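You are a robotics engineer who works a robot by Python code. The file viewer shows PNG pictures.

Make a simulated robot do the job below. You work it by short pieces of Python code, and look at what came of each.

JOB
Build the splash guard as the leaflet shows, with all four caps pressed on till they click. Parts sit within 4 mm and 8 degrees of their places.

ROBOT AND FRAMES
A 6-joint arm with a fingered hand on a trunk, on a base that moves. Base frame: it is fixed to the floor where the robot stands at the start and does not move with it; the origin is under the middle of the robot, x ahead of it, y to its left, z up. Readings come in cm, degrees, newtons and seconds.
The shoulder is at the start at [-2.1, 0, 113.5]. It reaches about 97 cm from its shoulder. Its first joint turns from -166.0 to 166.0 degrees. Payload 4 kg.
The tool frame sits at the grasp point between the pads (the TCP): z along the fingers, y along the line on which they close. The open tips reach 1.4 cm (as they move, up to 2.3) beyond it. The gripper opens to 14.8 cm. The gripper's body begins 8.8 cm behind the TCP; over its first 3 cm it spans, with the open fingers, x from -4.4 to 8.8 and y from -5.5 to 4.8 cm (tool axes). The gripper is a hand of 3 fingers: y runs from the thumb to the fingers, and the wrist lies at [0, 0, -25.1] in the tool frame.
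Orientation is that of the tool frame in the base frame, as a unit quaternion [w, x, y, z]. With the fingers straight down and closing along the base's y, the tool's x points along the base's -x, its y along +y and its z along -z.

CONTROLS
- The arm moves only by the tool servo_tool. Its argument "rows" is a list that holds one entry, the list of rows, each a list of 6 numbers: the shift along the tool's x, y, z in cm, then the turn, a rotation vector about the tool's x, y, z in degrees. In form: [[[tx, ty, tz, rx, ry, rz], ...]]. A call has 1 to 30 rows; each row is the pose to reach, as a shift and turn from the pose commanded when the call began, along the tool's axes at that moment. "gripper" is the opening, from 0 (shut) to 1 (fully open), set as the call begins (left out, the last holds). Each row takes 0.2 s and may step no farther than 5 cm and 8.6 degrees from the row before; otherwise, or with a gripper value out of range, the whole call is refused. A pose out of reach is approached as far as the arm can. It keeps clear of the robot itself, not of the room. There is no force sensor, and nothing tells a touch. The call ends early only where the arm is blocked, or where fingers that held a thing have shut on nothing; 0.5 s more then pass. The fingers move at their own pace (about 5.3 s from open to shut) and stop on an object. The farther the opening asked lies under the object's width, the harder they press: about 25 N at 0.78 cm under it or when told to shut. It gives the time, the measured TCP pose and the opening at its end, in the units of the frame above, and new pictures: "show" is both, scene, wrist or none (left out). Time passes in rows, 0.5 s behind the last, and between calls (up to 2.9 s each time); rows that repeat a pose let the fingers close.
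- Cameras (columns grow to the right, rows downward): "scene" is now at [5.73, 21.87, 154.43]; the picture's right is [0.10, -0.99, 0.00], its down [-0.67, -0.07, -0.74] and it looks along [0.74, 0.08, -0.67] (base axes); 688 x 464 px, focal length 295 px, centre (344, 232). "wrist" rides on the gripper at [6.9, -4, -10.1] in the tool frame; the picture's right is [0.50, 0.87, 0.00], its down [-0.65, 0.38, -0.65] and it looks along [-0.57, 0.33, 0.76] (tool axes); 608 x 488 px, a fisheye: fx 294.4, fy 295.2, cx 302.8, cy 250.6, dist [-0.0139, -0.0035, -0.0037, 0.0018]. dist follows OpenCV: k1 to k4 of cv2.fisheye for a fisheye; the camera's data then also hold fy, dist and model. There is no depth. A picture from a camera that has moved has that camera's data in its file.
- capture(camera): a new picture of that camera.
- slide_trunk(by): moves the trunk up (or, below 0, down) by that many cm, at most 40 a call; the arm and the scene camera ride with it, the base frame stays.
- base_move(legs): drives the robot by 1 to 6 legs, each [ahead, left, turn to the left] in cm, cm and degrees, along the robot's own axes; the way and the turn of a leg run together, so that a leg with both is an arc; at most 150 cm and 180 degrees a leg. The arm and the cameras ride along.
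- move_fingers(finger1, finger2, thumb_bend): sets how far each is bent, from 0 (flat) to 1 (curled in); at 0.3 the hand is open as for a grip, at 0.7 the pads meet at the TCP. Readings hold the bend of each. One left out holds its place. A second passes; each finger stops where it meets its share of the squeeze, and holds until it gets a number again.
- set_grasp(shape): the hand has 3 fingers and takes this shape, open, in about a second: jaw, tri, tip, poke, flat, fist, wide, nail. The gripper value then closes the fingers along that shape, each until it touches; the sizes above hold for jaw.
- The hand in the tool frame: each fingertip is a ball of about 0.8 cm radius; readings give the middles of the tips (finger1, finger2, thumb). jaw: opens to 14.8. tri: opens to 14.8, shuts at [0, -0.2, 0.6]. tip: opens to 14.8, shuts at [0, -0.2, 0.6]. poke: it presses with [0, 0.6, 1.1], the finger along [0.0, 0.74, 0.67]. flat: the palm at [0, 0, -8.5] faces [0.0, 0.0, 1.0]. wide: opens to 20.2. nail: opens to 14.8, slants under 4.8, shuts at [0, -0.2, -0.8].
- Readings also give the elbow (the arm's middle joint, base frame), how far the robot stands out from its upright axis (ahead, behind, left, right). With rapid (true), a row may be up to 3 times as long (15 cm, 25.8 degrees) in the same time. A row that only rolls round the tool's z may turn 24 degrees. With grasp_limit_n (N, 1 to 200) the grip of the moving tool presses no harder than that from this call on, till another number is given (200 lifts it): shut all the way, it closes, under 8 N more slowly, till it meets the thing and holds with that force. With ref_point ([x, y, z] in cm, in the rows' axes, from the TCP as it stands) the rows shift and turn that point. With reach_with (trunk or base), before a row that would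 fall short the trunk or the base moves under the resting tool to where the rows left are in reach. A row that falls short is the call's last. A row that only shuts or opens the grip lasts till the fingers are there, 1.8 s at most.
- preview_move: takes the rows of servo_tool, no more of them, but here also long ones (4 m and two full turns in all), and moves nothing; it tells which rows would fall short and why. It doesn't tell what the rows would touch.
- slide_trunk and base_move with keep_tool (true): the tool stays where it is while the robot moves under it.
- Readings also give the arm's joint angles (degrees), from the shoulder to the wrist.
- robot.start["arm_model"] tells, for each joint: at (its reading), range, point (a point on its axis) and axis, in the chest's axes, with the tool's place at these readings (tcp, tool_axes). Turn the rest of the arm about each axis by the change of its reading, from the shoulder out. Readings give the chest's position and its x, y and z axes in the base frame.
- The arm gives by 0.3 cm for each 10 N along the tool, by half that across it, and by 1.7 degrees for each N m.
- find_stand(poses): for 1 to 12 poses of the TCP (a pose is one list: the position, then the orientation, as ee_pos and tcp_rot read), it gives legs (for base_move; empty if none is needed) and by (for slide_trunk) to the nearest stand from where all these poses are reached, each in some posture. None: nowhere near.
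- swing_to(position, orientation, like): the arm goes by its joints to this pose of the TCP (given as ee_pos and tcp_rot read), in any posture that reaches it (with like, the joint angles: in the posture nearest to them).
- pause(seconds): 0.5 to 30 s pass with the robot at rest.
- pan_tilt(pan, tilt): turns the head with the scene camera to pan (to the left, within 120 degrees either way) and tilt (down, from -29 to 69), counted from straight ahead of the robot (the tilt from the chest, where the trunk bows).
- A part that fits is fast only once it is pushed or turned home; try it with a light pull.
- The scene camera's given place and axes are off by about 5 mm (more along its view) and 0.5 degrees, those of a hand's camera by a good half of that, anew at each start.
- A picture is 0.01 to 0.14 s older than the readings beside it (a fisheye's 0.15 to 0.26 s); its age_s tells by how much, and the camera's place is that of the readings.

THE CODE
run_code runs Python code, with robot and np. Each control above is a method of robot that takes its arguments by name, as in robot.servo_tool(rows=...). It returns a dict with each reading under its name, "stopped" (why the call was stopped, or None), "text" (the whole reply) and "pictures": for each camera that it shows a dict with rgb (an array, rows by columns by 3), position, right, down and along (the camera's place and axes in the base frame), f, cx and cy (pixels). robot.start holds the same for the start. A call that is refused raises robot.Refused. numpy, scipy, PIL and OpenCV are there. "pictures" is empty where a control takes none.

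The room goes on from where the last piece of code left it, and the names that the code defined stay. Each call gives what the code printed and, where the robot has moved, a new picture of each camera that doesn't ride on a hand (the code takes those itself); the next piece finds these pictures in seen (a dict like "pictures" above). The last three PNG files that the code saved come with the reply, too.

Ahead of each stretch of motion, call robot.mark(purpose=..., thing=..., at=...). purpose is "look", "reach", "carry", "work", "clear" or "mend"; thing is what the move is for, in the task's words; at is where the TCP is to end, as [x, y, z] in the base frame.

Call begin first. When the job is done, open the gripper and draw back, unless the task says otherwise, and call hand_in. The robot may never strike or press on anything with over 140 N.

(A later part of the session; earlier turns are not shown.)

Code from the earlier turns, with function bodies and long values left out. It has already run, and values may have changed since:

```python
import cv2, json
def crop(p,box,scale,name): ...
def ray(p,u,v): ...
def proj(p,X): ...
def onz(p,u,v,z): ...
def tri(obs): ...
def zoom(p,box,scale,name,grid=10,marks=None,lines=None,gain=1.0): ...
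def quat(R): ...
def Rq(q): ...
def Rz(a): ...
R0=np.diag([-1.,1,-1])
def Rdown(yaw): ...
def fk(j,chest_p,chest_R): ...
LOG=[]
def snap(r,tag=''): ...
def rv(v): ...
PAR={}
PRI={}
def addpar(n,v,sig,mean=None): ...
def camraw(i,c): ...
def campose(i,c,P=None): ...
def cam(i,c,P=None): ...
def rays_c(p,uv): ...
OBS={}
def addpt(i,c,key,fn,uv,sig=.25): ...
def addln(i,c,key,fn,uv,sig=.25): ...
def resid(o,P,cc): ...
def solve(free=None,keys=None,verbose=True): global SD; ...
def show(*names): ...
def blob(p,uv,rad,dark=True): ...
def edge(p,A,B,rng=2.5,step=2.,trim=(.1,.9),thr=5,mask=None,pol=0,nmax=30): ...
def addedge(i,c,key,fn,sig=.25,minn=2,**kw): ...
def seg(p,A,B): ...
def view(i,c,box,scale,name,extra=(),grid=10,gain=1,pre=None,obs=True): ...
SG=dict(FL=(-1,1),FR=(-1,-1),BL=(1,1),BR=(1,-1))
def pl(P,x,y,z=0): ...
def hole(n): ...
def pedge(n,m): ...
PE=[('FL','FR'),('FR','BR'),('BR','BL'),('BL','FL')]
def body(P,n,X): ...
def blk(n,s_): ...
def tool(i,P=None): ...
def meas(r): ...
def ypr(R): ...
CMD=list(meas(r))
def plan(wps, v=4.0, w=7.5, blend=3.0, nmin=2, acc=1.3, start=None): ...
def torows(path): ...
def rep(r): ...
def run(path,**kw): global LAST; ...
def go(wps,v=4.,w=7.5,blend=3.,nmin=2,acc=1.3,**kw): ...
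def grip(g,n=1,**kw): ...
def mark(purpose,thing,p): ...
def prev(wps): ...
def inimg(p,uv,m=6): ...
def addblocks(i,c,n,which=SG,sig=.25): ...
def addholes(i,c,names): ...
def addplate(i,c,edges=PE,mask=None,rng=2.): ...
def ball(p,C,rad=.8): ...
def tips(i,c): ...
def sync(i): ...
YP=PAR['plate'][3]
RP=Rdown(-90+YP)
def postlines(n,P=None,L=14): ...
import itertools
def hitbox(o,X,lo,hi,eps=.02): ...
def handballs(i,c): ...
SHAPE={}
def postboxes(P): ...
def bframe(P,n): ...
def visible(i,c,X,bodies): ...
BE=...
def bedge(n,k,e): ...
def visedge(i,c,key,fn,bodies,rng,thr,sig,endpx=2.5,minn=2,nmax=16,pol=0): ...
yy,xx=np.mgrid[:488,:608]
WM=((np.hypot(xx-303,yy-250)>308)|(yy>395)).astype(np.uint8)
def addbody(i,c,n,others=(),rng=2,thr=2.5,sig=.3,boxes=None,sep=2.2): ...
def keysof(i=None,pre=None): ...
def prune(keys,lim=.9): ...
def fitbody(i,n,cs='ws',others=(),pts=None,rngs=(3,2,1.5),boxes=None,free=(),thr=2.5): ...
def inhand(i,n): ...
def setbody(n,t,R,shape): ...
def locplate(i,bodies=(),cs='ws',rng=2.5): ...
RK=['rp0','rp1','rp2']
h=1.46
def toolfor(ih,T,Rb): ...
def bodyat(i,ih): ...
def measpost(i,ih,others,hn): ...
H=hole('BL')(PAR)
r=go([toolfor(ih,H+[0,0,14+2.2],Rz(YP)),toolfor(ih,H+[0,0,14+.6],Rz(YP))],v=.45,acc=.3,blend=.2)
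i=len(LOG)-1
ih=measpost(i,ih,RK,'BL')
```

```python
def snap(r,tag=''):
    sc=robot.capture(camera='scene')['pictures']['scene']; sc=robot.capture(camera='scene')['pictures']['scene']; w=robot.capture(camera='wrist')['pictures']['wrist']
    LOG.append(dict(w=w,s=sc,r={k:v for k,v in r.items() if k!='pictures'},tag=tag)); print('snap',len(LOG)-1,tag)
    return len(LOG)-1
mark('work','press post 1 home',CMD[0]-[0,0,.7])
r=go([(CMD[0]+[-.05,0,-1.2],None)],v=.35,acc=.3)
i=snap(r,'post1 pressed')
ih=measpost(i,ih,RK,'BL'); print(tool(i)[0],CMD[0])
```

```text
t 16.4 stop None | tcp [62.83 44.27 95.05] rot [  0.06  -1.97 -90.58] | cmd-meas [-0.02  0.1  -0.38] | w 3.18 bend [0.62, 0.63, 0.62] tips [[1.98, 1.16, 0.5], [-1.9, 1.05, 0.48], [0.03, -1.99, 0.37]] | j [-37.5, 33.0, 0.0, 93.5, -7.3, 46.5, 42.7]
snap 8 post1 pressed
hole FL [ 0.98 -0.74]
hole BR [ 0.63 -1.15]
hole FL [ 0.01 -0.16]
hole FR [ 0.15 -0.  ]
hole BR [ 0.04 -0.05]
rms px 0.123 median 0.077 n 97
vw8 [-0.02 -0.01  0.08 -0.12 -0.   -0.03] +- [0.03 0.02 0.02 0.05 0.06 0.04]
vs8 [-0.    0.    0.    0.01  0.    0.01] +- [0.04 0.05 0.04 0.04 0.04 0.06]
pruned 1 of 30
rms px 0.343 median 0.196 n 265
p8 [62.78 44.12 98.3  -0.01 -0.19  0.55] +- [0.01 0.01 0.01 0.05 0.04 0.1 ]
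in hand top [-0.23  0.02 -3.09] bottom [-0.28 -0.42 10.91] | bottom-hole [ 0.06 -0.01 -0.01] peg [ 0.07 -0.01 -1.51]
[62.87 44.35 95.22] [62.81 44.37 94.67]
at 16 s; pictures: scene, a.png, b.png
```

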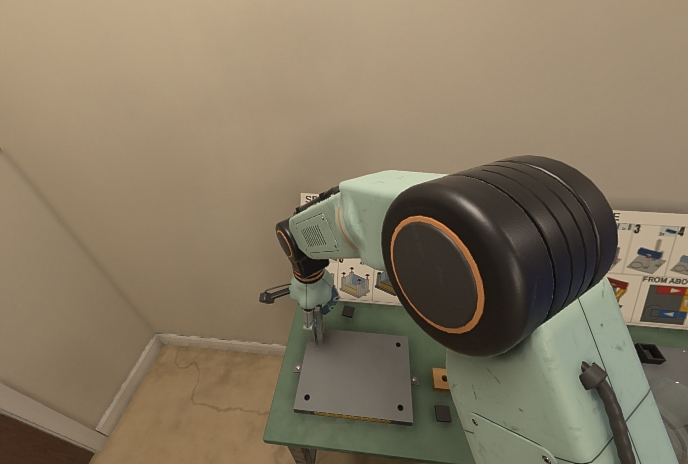

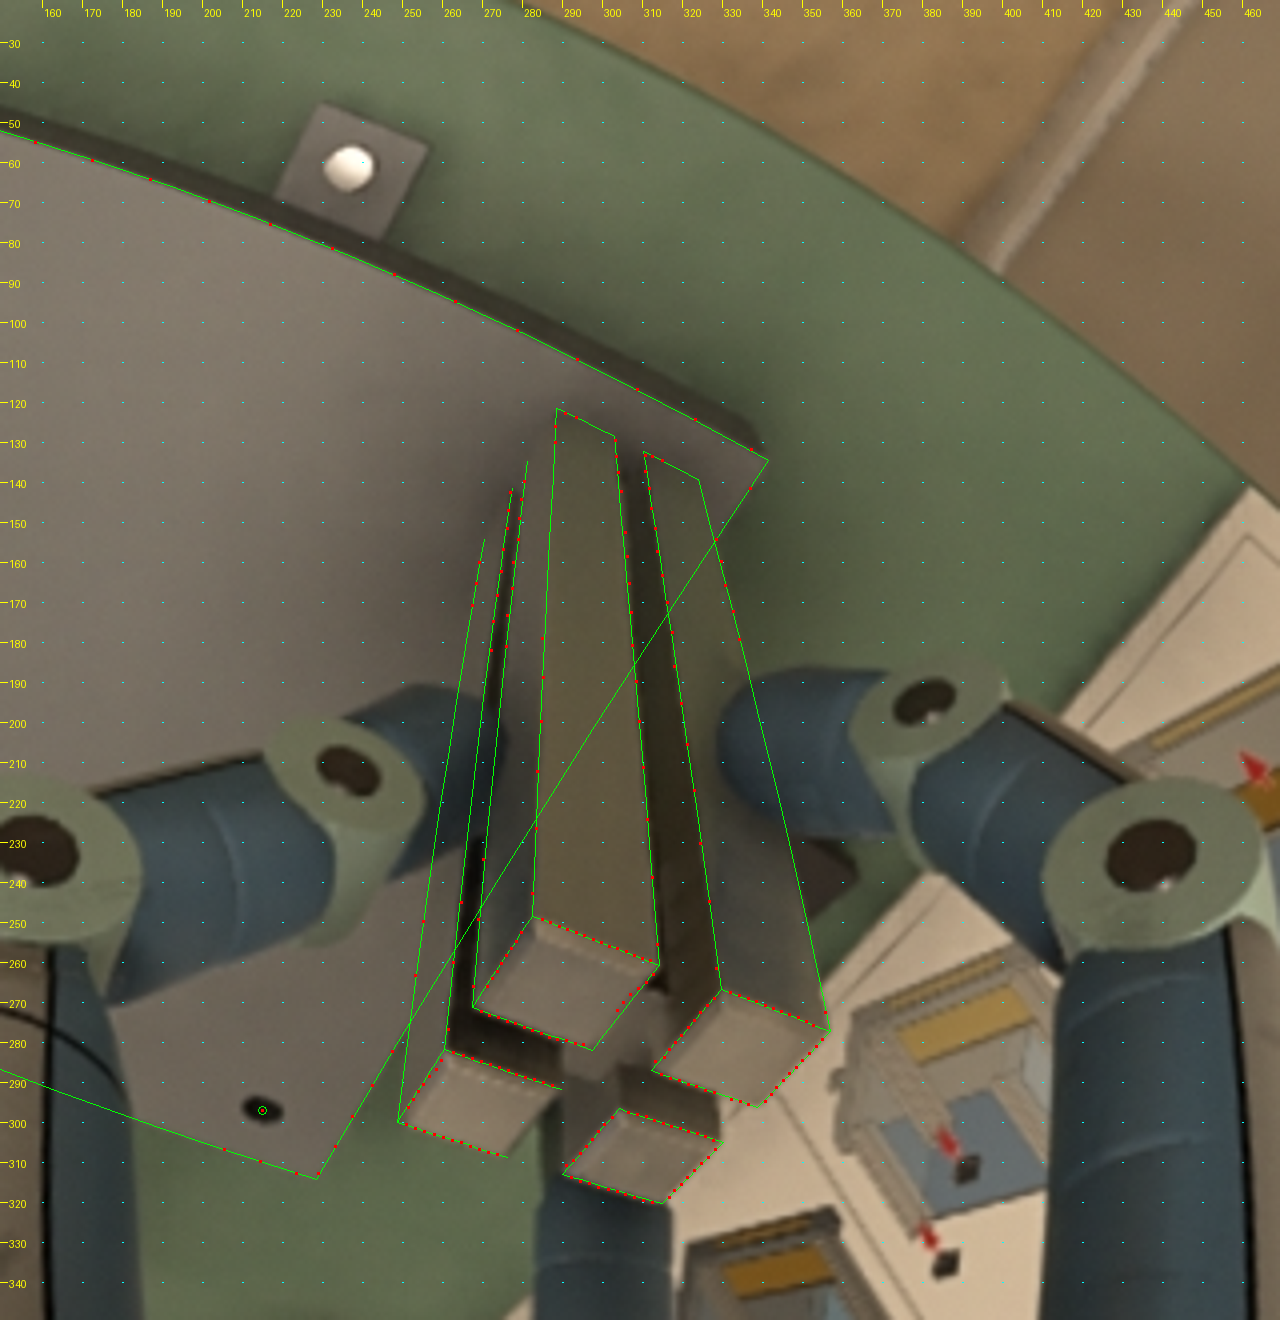

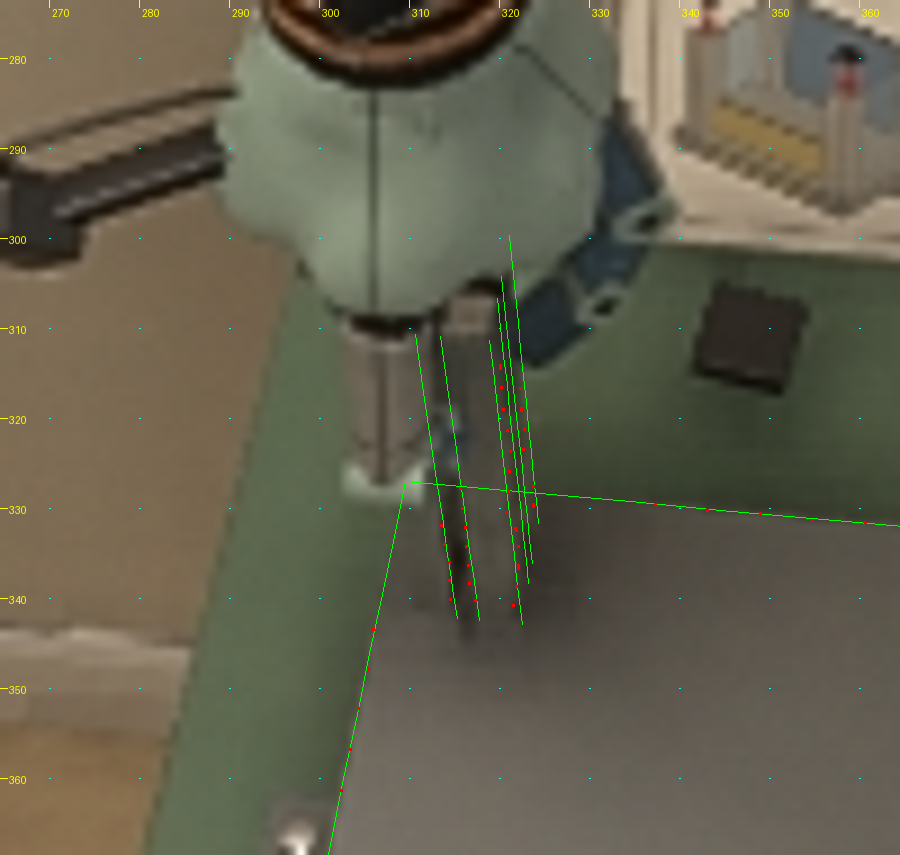

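```python
z_seat=tool(i)[0][2]-.1
mark('work','light pull on post 1',CMD[0]+[0,0,.75])
r=go([([CMD[0][0],CMD[0][1],z_seat+.25],None)],v=.35,acc=.3)
i=snap(r,'post1 pulled')
ih=measpost(i,ih,RK,'BL'); print(tool(i)[0],CMD[0])
import os; os.remove('a.png'); os.remove('b.png')
H=hole('FL')(PAR); prev([toolfor(ih,H+[0,0,18.2],Rz(YP)),toolfor(ih,H+[0,0,13.5],Rz(YP)),(H+[0,0,20],RP),(H+[7,0,28],Rdown(0)),(H+[0,-10,21],RP)])
```

```text
t 17.5 stop None | tcp [62.86 44.37 95.2 ] rot [  0.01  -1.72 -90.58] | cmd-meas [-0.05  0.01  0.17] | w 3.18 bend [0.62, 0.63, 0.62] tips [[1.98, 1.16, 0.5], [-1.9, 1.05, 0.48], [0.03, -1.99, 0.37]] | j [-37.6, 32.8, 0.0, 93.4, -7.2, 47.0, 42.6]
snap 9 post1 pulled
hole FL [-0.83  1.17]
hole BR [-0.87 -0.21]
hole FL [ 0.01 -0.12]
hole FR [ 0.11 -0.06]
hole BR [ 0.01 -0.1 ]
rms px 0.151 median 0.062 n 99
vw9 [ 0.04  0.15  0.07 -0.05 -0.07  0.06] +- [0.03 0.02 0.02 0.05 0.06 0.04]
vs9 [-0.    0.   -0.    0.01  0.01 -0.  ] +- [0.04 0.05 0.04 0.04 0.04 0.06]
pruned 2 of 29
rms px 0.342 median 0.206 n 258
p9 [62.78 44.1  98.35  0.07 -0.26  0.37] +- [0.01 0.01 0.01 0.06 0.04 0.1 ]
in hand top [-0.24 -0.02 -3.03] bottom [-0.25 -0.39 10.97] | bottom-hole [ 0.07 -0.    0.04] peg [ 0.08 -0.   -1.46]
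[62.89 44.34 95.32] [62.81 44.37 95.37]
every row is in reach
fingertips at the last pose, as now bent (base frame): [[39.0, 47.5, 104.6], [39.9, 43.7, 104.6], [36.4, 44.8, 104.7]]
at 17 s; pictures: scene
```

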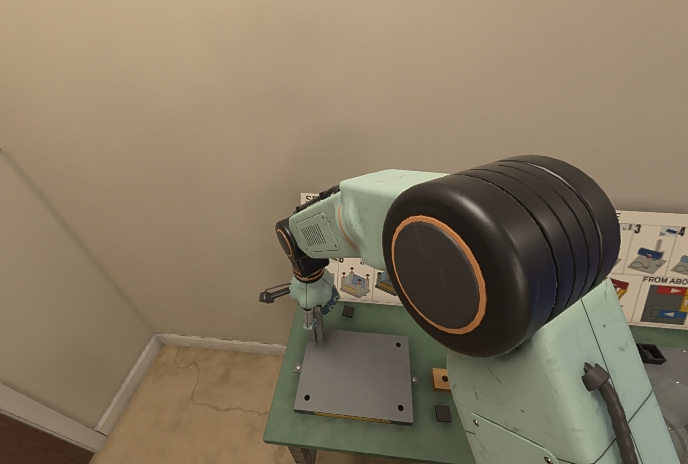

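```python
r=go([(CMD[0]+[0,0,.3],None)],v=.35,acc=.3)
i=snap(r,'post1 pulled2')
ih=measpost(i,ih,RK,'BL'); print(tool(i)[0],CMD[0])
os.remove('a.png'); os.remove('b.png')
```

```text
t 18.1 stop None | tcp [62.79 44.35 95.53] rot [  0.01  -1.72 -90.58] | cmd-meas [0.02 0.02 0.14] | w 3.21 bend [0.62, 0.63, 0.62] tips [[1.98, 1.16, 0.5], [-1.9, 1.05, 0.48], [0.03, -1.99, 0.37]] | j [-37.6, 32.5, 0.0, 93.4, -7.2, 47.3, 42.6]
snap 10 post1 pulled2
hole FL [-0.01  0.55]
hole BR [-0.02 -0.22]
hole FL [ 0.01 -0.12]
hole FR [ 0.11 -0.06]
hole BR [ 0.01 -0.1 ]
rms px 0.127 median 0.077 n 99
vw10 [-0.01  0.07  0.04 -0.06 -0.03 -0.01] +- [0.03 0.02 0.02 0.05 0.06 0.04]
vs10 [-0.    0.   -0.    0.01  0.01  0.  ] +- [0.04 0.05 0.04 0.04 0.04 0.06]
pruned 1 of 29
rms px 0.353 median 0.198 n 261
p10 [62.79 44.09 98.56  0.06 -0.25  0.08] +- [0.01 0.01 0.01 0.06 0.04 0.1 ]
in hand top [-0.26 -0.01 -3.02] bottom [-0.26 -0.37 10.97] | bottom-hole [ 0.08 -0.02  0.26] peg [ 0.09 -0.02 -1.24]
[62.89 44.35 95.54] [62.81 44.37 95.67]
at 18 s; pictures: scene
```

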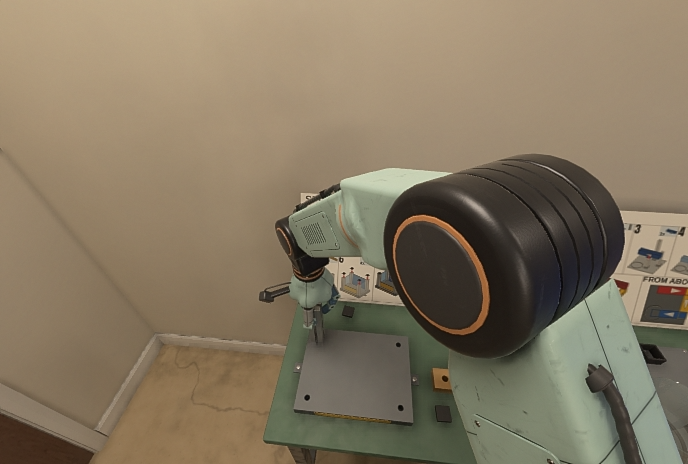

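```python
mark('work','press post 1 home',CMD[0]-[0,0,.3])
r=go([(CMD[0]+[0,0,-1.15],Rz(.3)@CMD[1])],v=.4,acc=.3)
i=snap(r,'post1 pressed2')
ih=measpost(i,ih,RK,'BL'); print(tool(i)[0],CMD[0])
mark('clear','post 1',CMD[0]+[0,0,7])
r=go([(CMD[0]+[0,0,.7],None)],nmin=4,gripper=5.4/14.8)
OFFP=np.array([-.15,-.4,-3.0])
tgt=PAR['rp2'][:3]-RP@OFFP
mark('reach','post 2',tgt)
r=go([([CMD[0][0],CMD[0][1],103.5],None),([tgt[0],tgt[1],103.5],RP),([tgt[0],tgt[1],101],RP)],blend=2.5)
i=snap(r,'over rp2')
setbody('BL',hole('BL')(PAR)+[0,0,14],Rz(YP),postboxes)
view(i,'w',(150,0,470,350),4,'a.png',extra=postlines('rp2')); view(i,'s',(285,285,425,435),8,'b.png',extra=postlines('BL'))
```

```text
t 19.2 stop None | tcp [62.82 44.38 95.  ] rot [  0.22  -1.99 -90.58] | cmd-meas [-0.01 -0.   -0.48] | w 3.22 bend [0.62, 0.63, 0.62] tips [[1.98, 1.16, 0.5], [-1.92, 1.2, 0.43], [0.03, -1.99, 0.37]] | j [-37.6, 33.0, 0.0, 93.6, -7.3, 46.3, 42.7]
snap 11 post1 pressed2
hole FL [-0.09  1.18]
hole BR [-0.51 -0.88]
hole FL [-0.01 -0.15]
hole FR [ 0.09 -0.  ]
hole BR [ 0.   -0.05]
rms px 0.127 median 0.084 n 93
vw11 [ 0.02  0.17  0.14 -0.08 -0.05  0.02] +- [0.03 0.02 0.02 0.05 0.06 0.04]
vs11 [-0.    0.    0.    0.    0.01  0.01] +- [0.04 0.05 0.04 0.04 0.04 0.06]
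pruned 2 of 28
rms px 0.323 median 0.188 n 251
p11 [62.84 44.1  98.31  0.12  0.    0.21] +- [0.01 0.01 0.01 0.06 0.04 0.1 ]
in hand top [-0.24  0.05 -3.1 ] bottom [-0.29 -0.43 10.89] | bottom-hole [ 0.07  0.01 -0.  ] peg [ 0.07  0.01 -1.5 ]
[62.9  44.36 95.2 ] [62.81 44.37 94.52]
t 20.9 stop None | tcp [62.71 44.32 95.19] rot [  0.08  -1.81 -90.67] | cmd-meas [0.1  0.05 0.03] | w 5.55 bend [0.55, 0.55, 0.55] tips [[3.11, 1.77, 0.62], [-3.18, 1.85, 0.61], [0.01, -3.47, 0.6]] | j [-37.6, 32.8, 0.0, 93.7, -7.3, 46.7, 42.8]
t 24.4 stop None | tcp [ 56.25   7.65 100.74] rot [  0.32  -0.04 -89.69] | cmd-meas [0.23 0.16 0.26] | w 5.55 bend [0.55, 0.55, 0.55] tips [[3.11, 1.77, 0.62], [-3.18, 1.85, 0.61], [0.01, -3.47, 0.6]] | j [6.5, 6.3, 0.0, 125.1, 1.7, 41.5, -8.0]
snap 12 over rp2
at 24 s; pictures: scene, a.png, b.png
```

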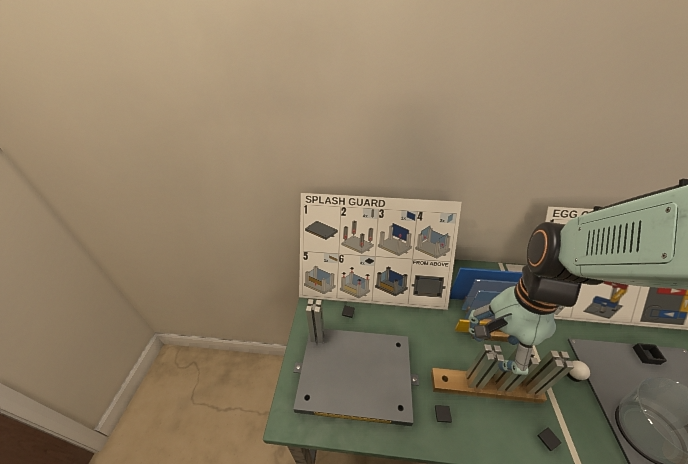

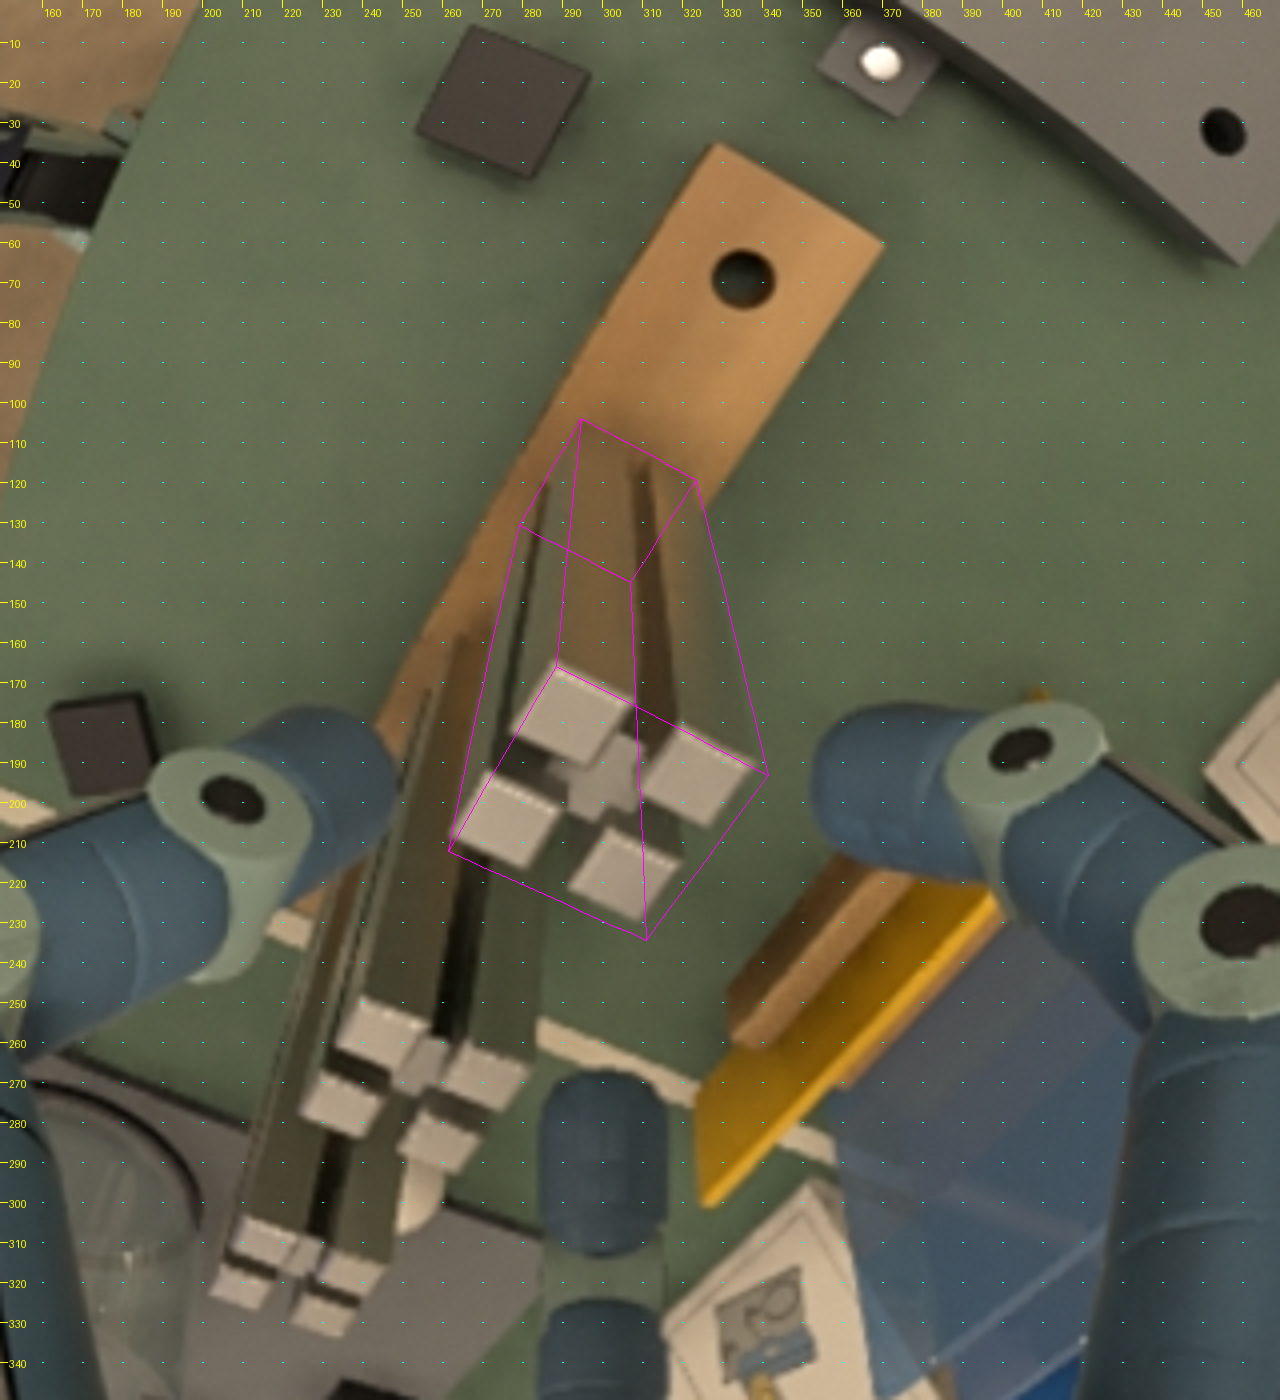

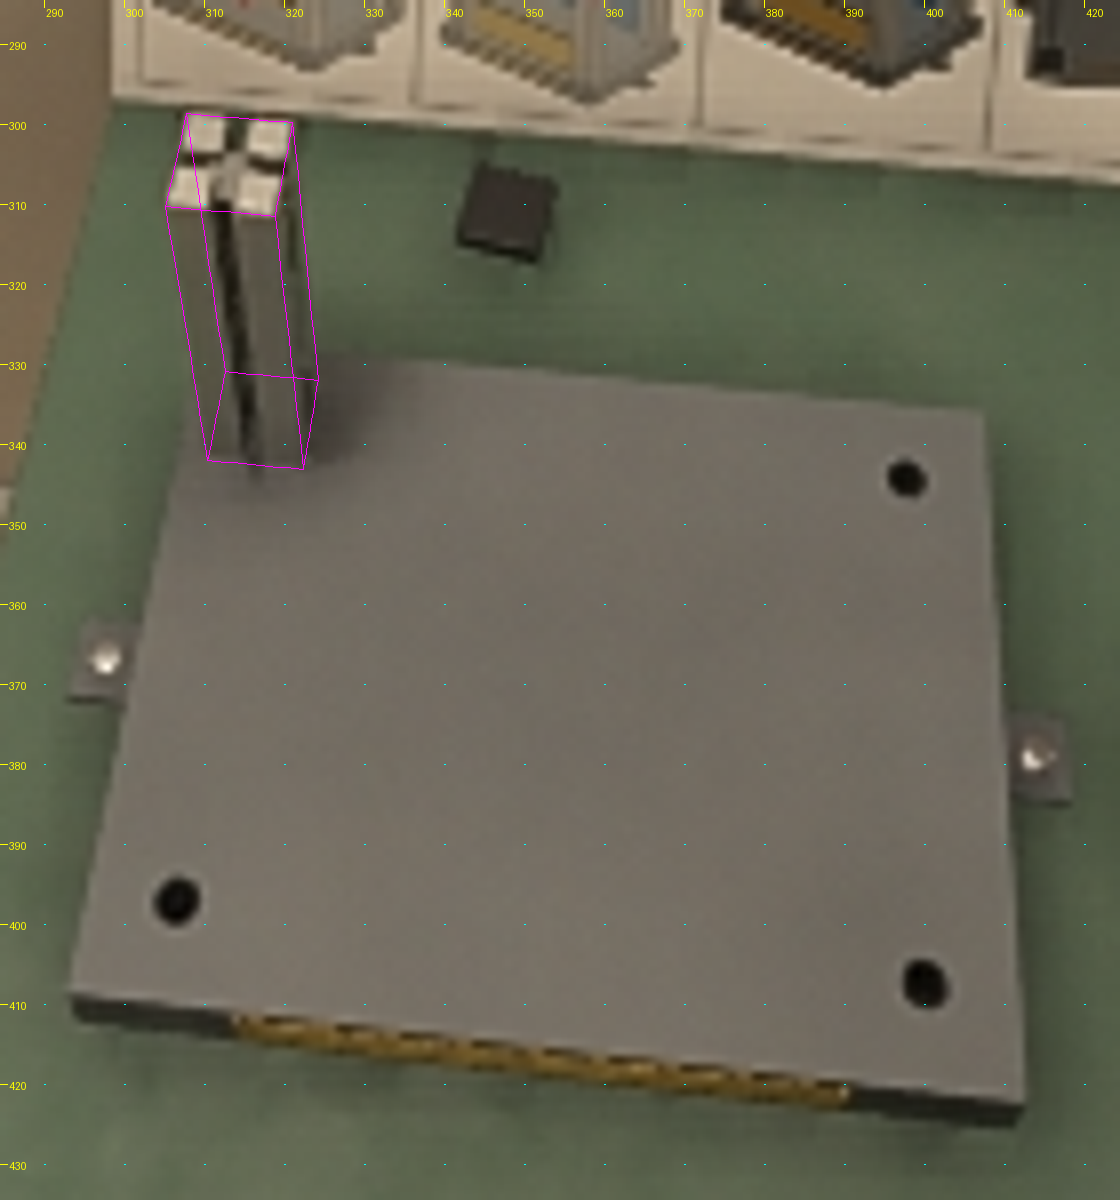

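```python
def locrack(i,names):
    locplate(i,names+['BL'],rng=3.5)
    solve(['vw%d'%i,'vs%d'%i],keysof(i))
    old=PAR['postd']; PAR['postd']=np.array([1.45,.35])
    for it in range(2):
        for n in names: addblocks(i,'w',n)
        solve(['vw%d'%i,'vs%d'%i],keysof(i))
    PAR['postd']=old; show('vw%d'%i); print(tool(i)[0],ypr(tool(i)[1]),CMD[0])
locrack(i,['rp2','rp1'])
sync(i)
ih_typ=ih
def fetch(k,hn,label,via=()):
    tgt=PAR['rp%d'%k][:3]*[1,1,0]+[0,0,98.29]-RP@OFFP
    if np.linalg.norm(CMD[0]-tgt)>.1: go([(tgt,RP)],v=2.5)
    r=grip(0,n=1,grasp_limit_n=25)
    assert 2.7<r['grip_width']<4.0
    H=hole(hn)(PAR); e=toolfor(ih_typ,H+[0,0,14+3.0],Rz(YP))
    mark('carry',label,e[0]-[0,0,3])
    z=tgt[2]+5
    return go([([tgt[0],tgt[1],z],None)]+[([a,b,z],None) for a,b in via]+[([e[0][0],e[0][1]-2.5,z],e[1]),e],blend=2.,acc=.9)
r=fetch(2,'FL','post 2 to the front left hole')
i=snap(r,'post2 over FL'); RK=['rp0','rp1','BL']
ih=measpost(i,ih_typ,RK,'FL')
```

```text
hole BR [-2.39 -0.27]
hole FL [ 0.05 -0.07]
hole FR [0.12 0.02]
hole BR [ 0.03 -0.05]
rms px 0.11 median 0.064 n 66
rms px 0.45 median 0.141 n 147
rms px 0.303 median 0.152 n 213
vw12 [ 0.06  0.07  0.36 -0.07 -0.01 -0.  ] +- [0.01 0.01 0.01 0.03 0.04 0.03]
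[ 56.34   7.65 101.08] [  0.36  -0.16 -89.85] [ 56.48   7.8  101.  ]
t 25.8 stop None | tcp [56.31  7.92 94.81] rot [  0.09   0.07 -89.59] | cmd-meas [ 0.17 -0.12  0.48] | w 5.55 bend [0.55, 0.55, 0.55] tips [[3.11, 1.77, 0.62], [-3.18, 1.85, 0.61], [0.01, -3.47, 0.6]] | j [5.8, 13.6, 0.0, 127.5, 1.3, 32.0, -7.4]
t 27.7 stop None | tcp [56.3   7.91 94.79] rot [  0.09   0.07 -89.59] | cmd-meas [ 0.18 -0.11  0.5 ] | w 3.3 bend [0.62, 0.63, 0.62] tips [[2.1, 0.95, 0.47], [-1.95, 0.98, 0.51], [0.06, -2.02, 0.38]] | j [5.8, 13.6, 0.0, 127.5, 1.3, 31.9, -7.4]
t 31.2 stop None | tcp [48.57 44.42 97.75] rot [  0.11  -1.65 -90.1 ] | cmd-meas [ 0.26 -0.17  0.46] | w 3.29 bend [0.62, 0.63, 0.62] tips [[2.0, 1.09, 0.47], [-1.84, 1.07, 0.45], [0.05, -1.84, 0.38]] | j [-49.3, 18.7, 0.0, 115.5, -10.0, 40.4, 56.6]
snap 13 post2 over FL
hole FR [ 0.28 -2.61]
hole FR [ 0.08 -0.02]
hole BR [-0.41  0.53]
rms px 0.193 median 0.112 n 64
vw13 [ 0.03 -0.05  0.14 -0.25 -0.06  0.01] +- [0.04 0.03 0.03 0.05 0.06 0.06]
vs13 [-0.    0.    0.01  0.01 -0.03 -0.05] +- [0.05 0.05 0.05 0.04 0.04 0.07]
pruned 2 of 18
rms px 0.428 median 0.315 n 120
p13 [ 48.68  43.99 100.91  -0.14  -0.16   1.25] +- [0.01 0.02 0.02 0.09 0.05 0.14]
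in hand top [-0.24  0.08 -2.93] bottom [-0.27 -0.31 11.07] | bottom-hole [-0.05 -0.04  2.6 ] peg [-0.05 -0.04  1.1 ]
at 31 s; pictures: scene, a.png, b.png
```

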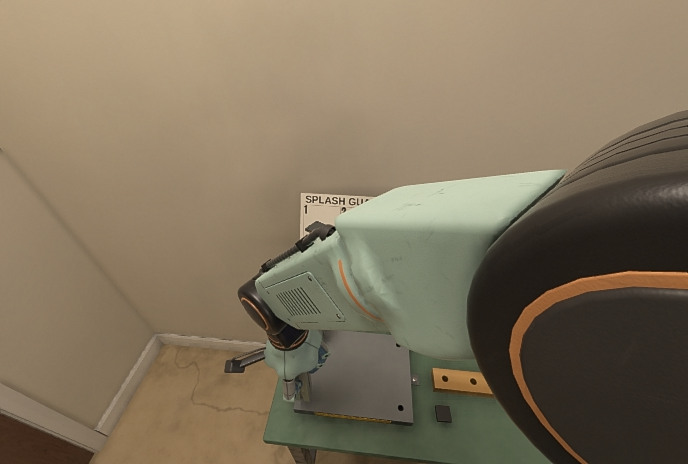

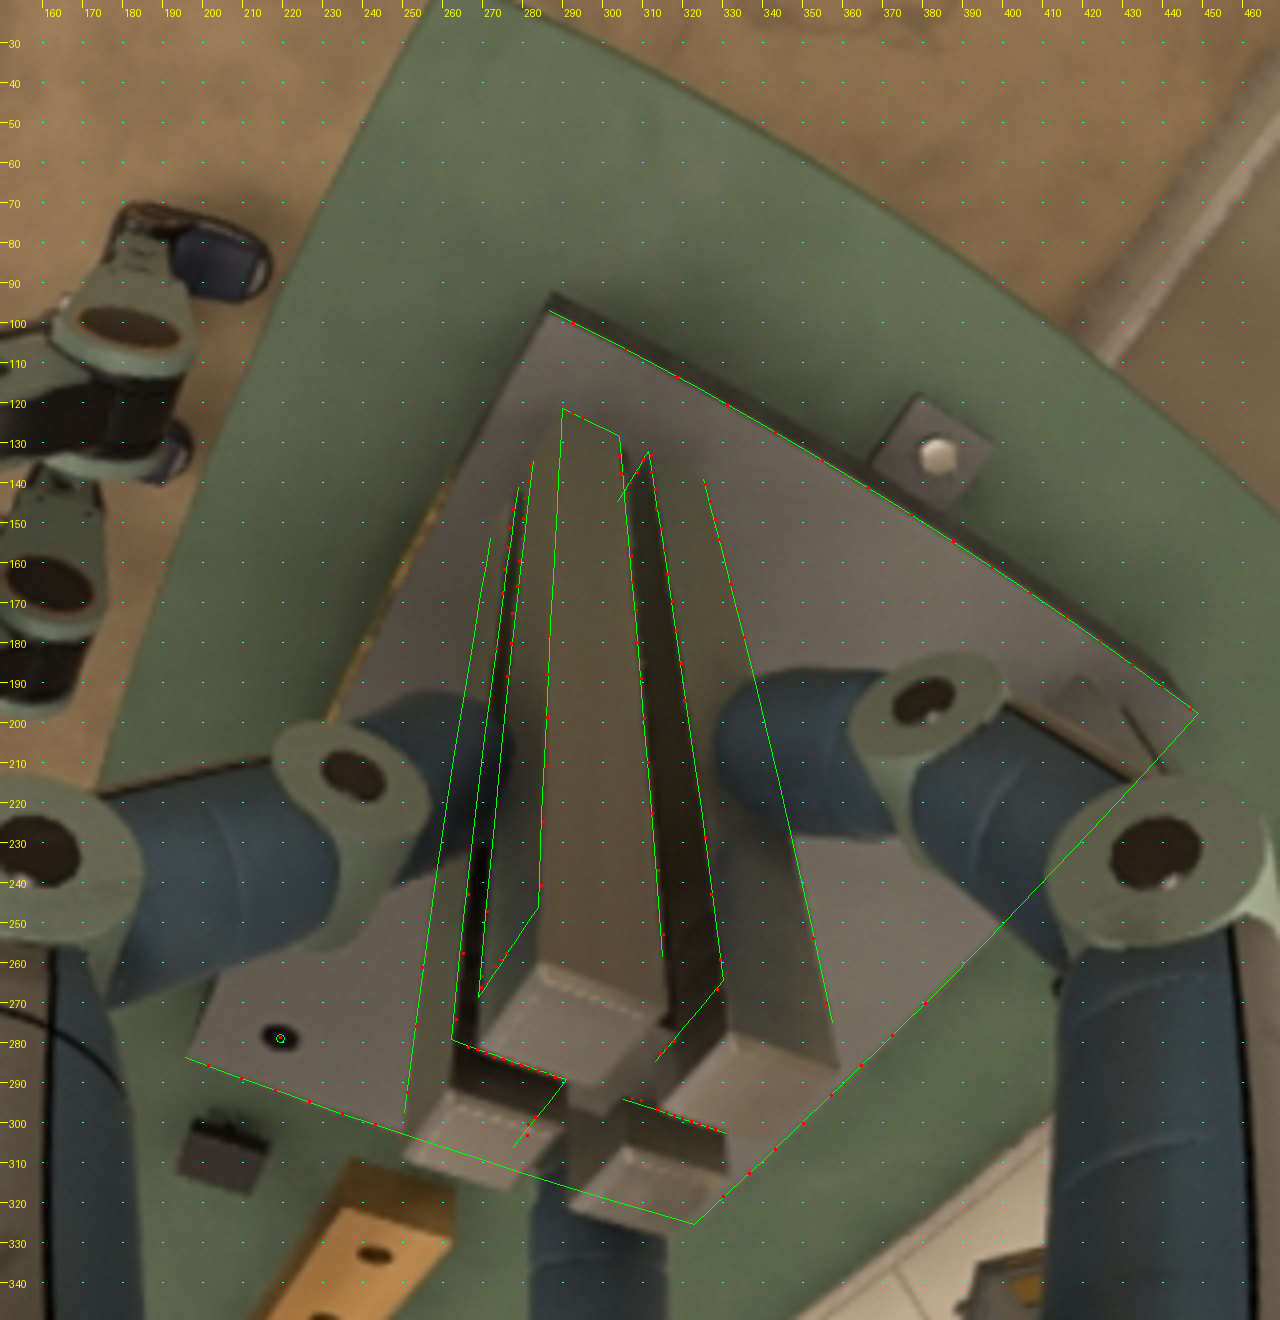

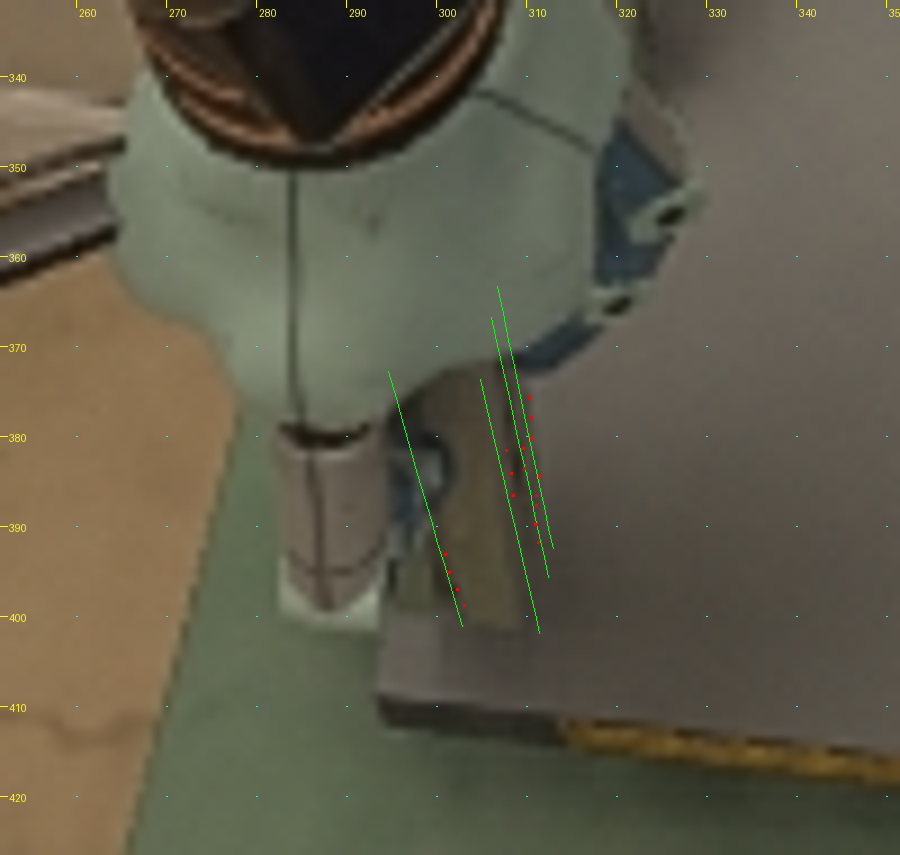

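```python
i=snap(r,'post2 over FL again')
for k in(13,14): print(LOG[k]['w']['position'],LOG[k]['w']['age_s'],blob(LOG[k]['w'],(219.5,279),8),blob(LOG[k]['w'],(384,133),8,dark=False))
for k in(2,3): print(LOG[k]['w']['position'],LOG[k]['w']['age_s'],blob(LOG[k]['w'],(411.7,73.8),10))
ih=measpost(i,(ih_typ[0]+[0,.1,-.55],ih_typ[1]),RK,'FL')
view(i,'w',(170,280,250,340),14,'c.png',gain=1.6,obs=False)
```

```text
snap 14 post2 over FL again
[ 29.82  60.83 107.82] 0.181 [219.58 278.93] [383.92 132.71]
[ 29.82  60.83 107.82] 0.181 [219.6  278.92] [383.92 132.7 ]
[ 45.51  33.58 113.34] 0.181 [412.06  74.03]
[ 45.51  33.58 113.34] 0.181 [412.06  74.03]
hole FR [ 0.3  -2.62]
hole FR [ 0.08 -0.03]
hole BR [-0.41  0.52]
rms px 0.194 median 0.113 n 64
vw14 [ 0.03 -0.05  0.14 -0.25 -0.07  0.  ] +- [0.04 0.03 0.03 0.05 0.06 0.06]
vs14 [-0.    0.    0.01  0.01 -0.03 -0.05] +- [0.05 0.05 0.05 0.04 0.04 0.07]
pruned 1 of 30
rms px 0.371 median 0.249 n 253
p14 [ 48.7   43.94 101.45   0.77   0.43   0.91] +- [0.01 0.01 0.01 0.05 0.04 0.09]
in hand top [-0.3   0.13 -3.46] bottom [-0.1  -0.41 10.53] | bottom-hole [-0.17  0.13  3.14] peg [-0.18  0.15  1.64]
at 31 s; pictures: a.png, b.png, c.png
```

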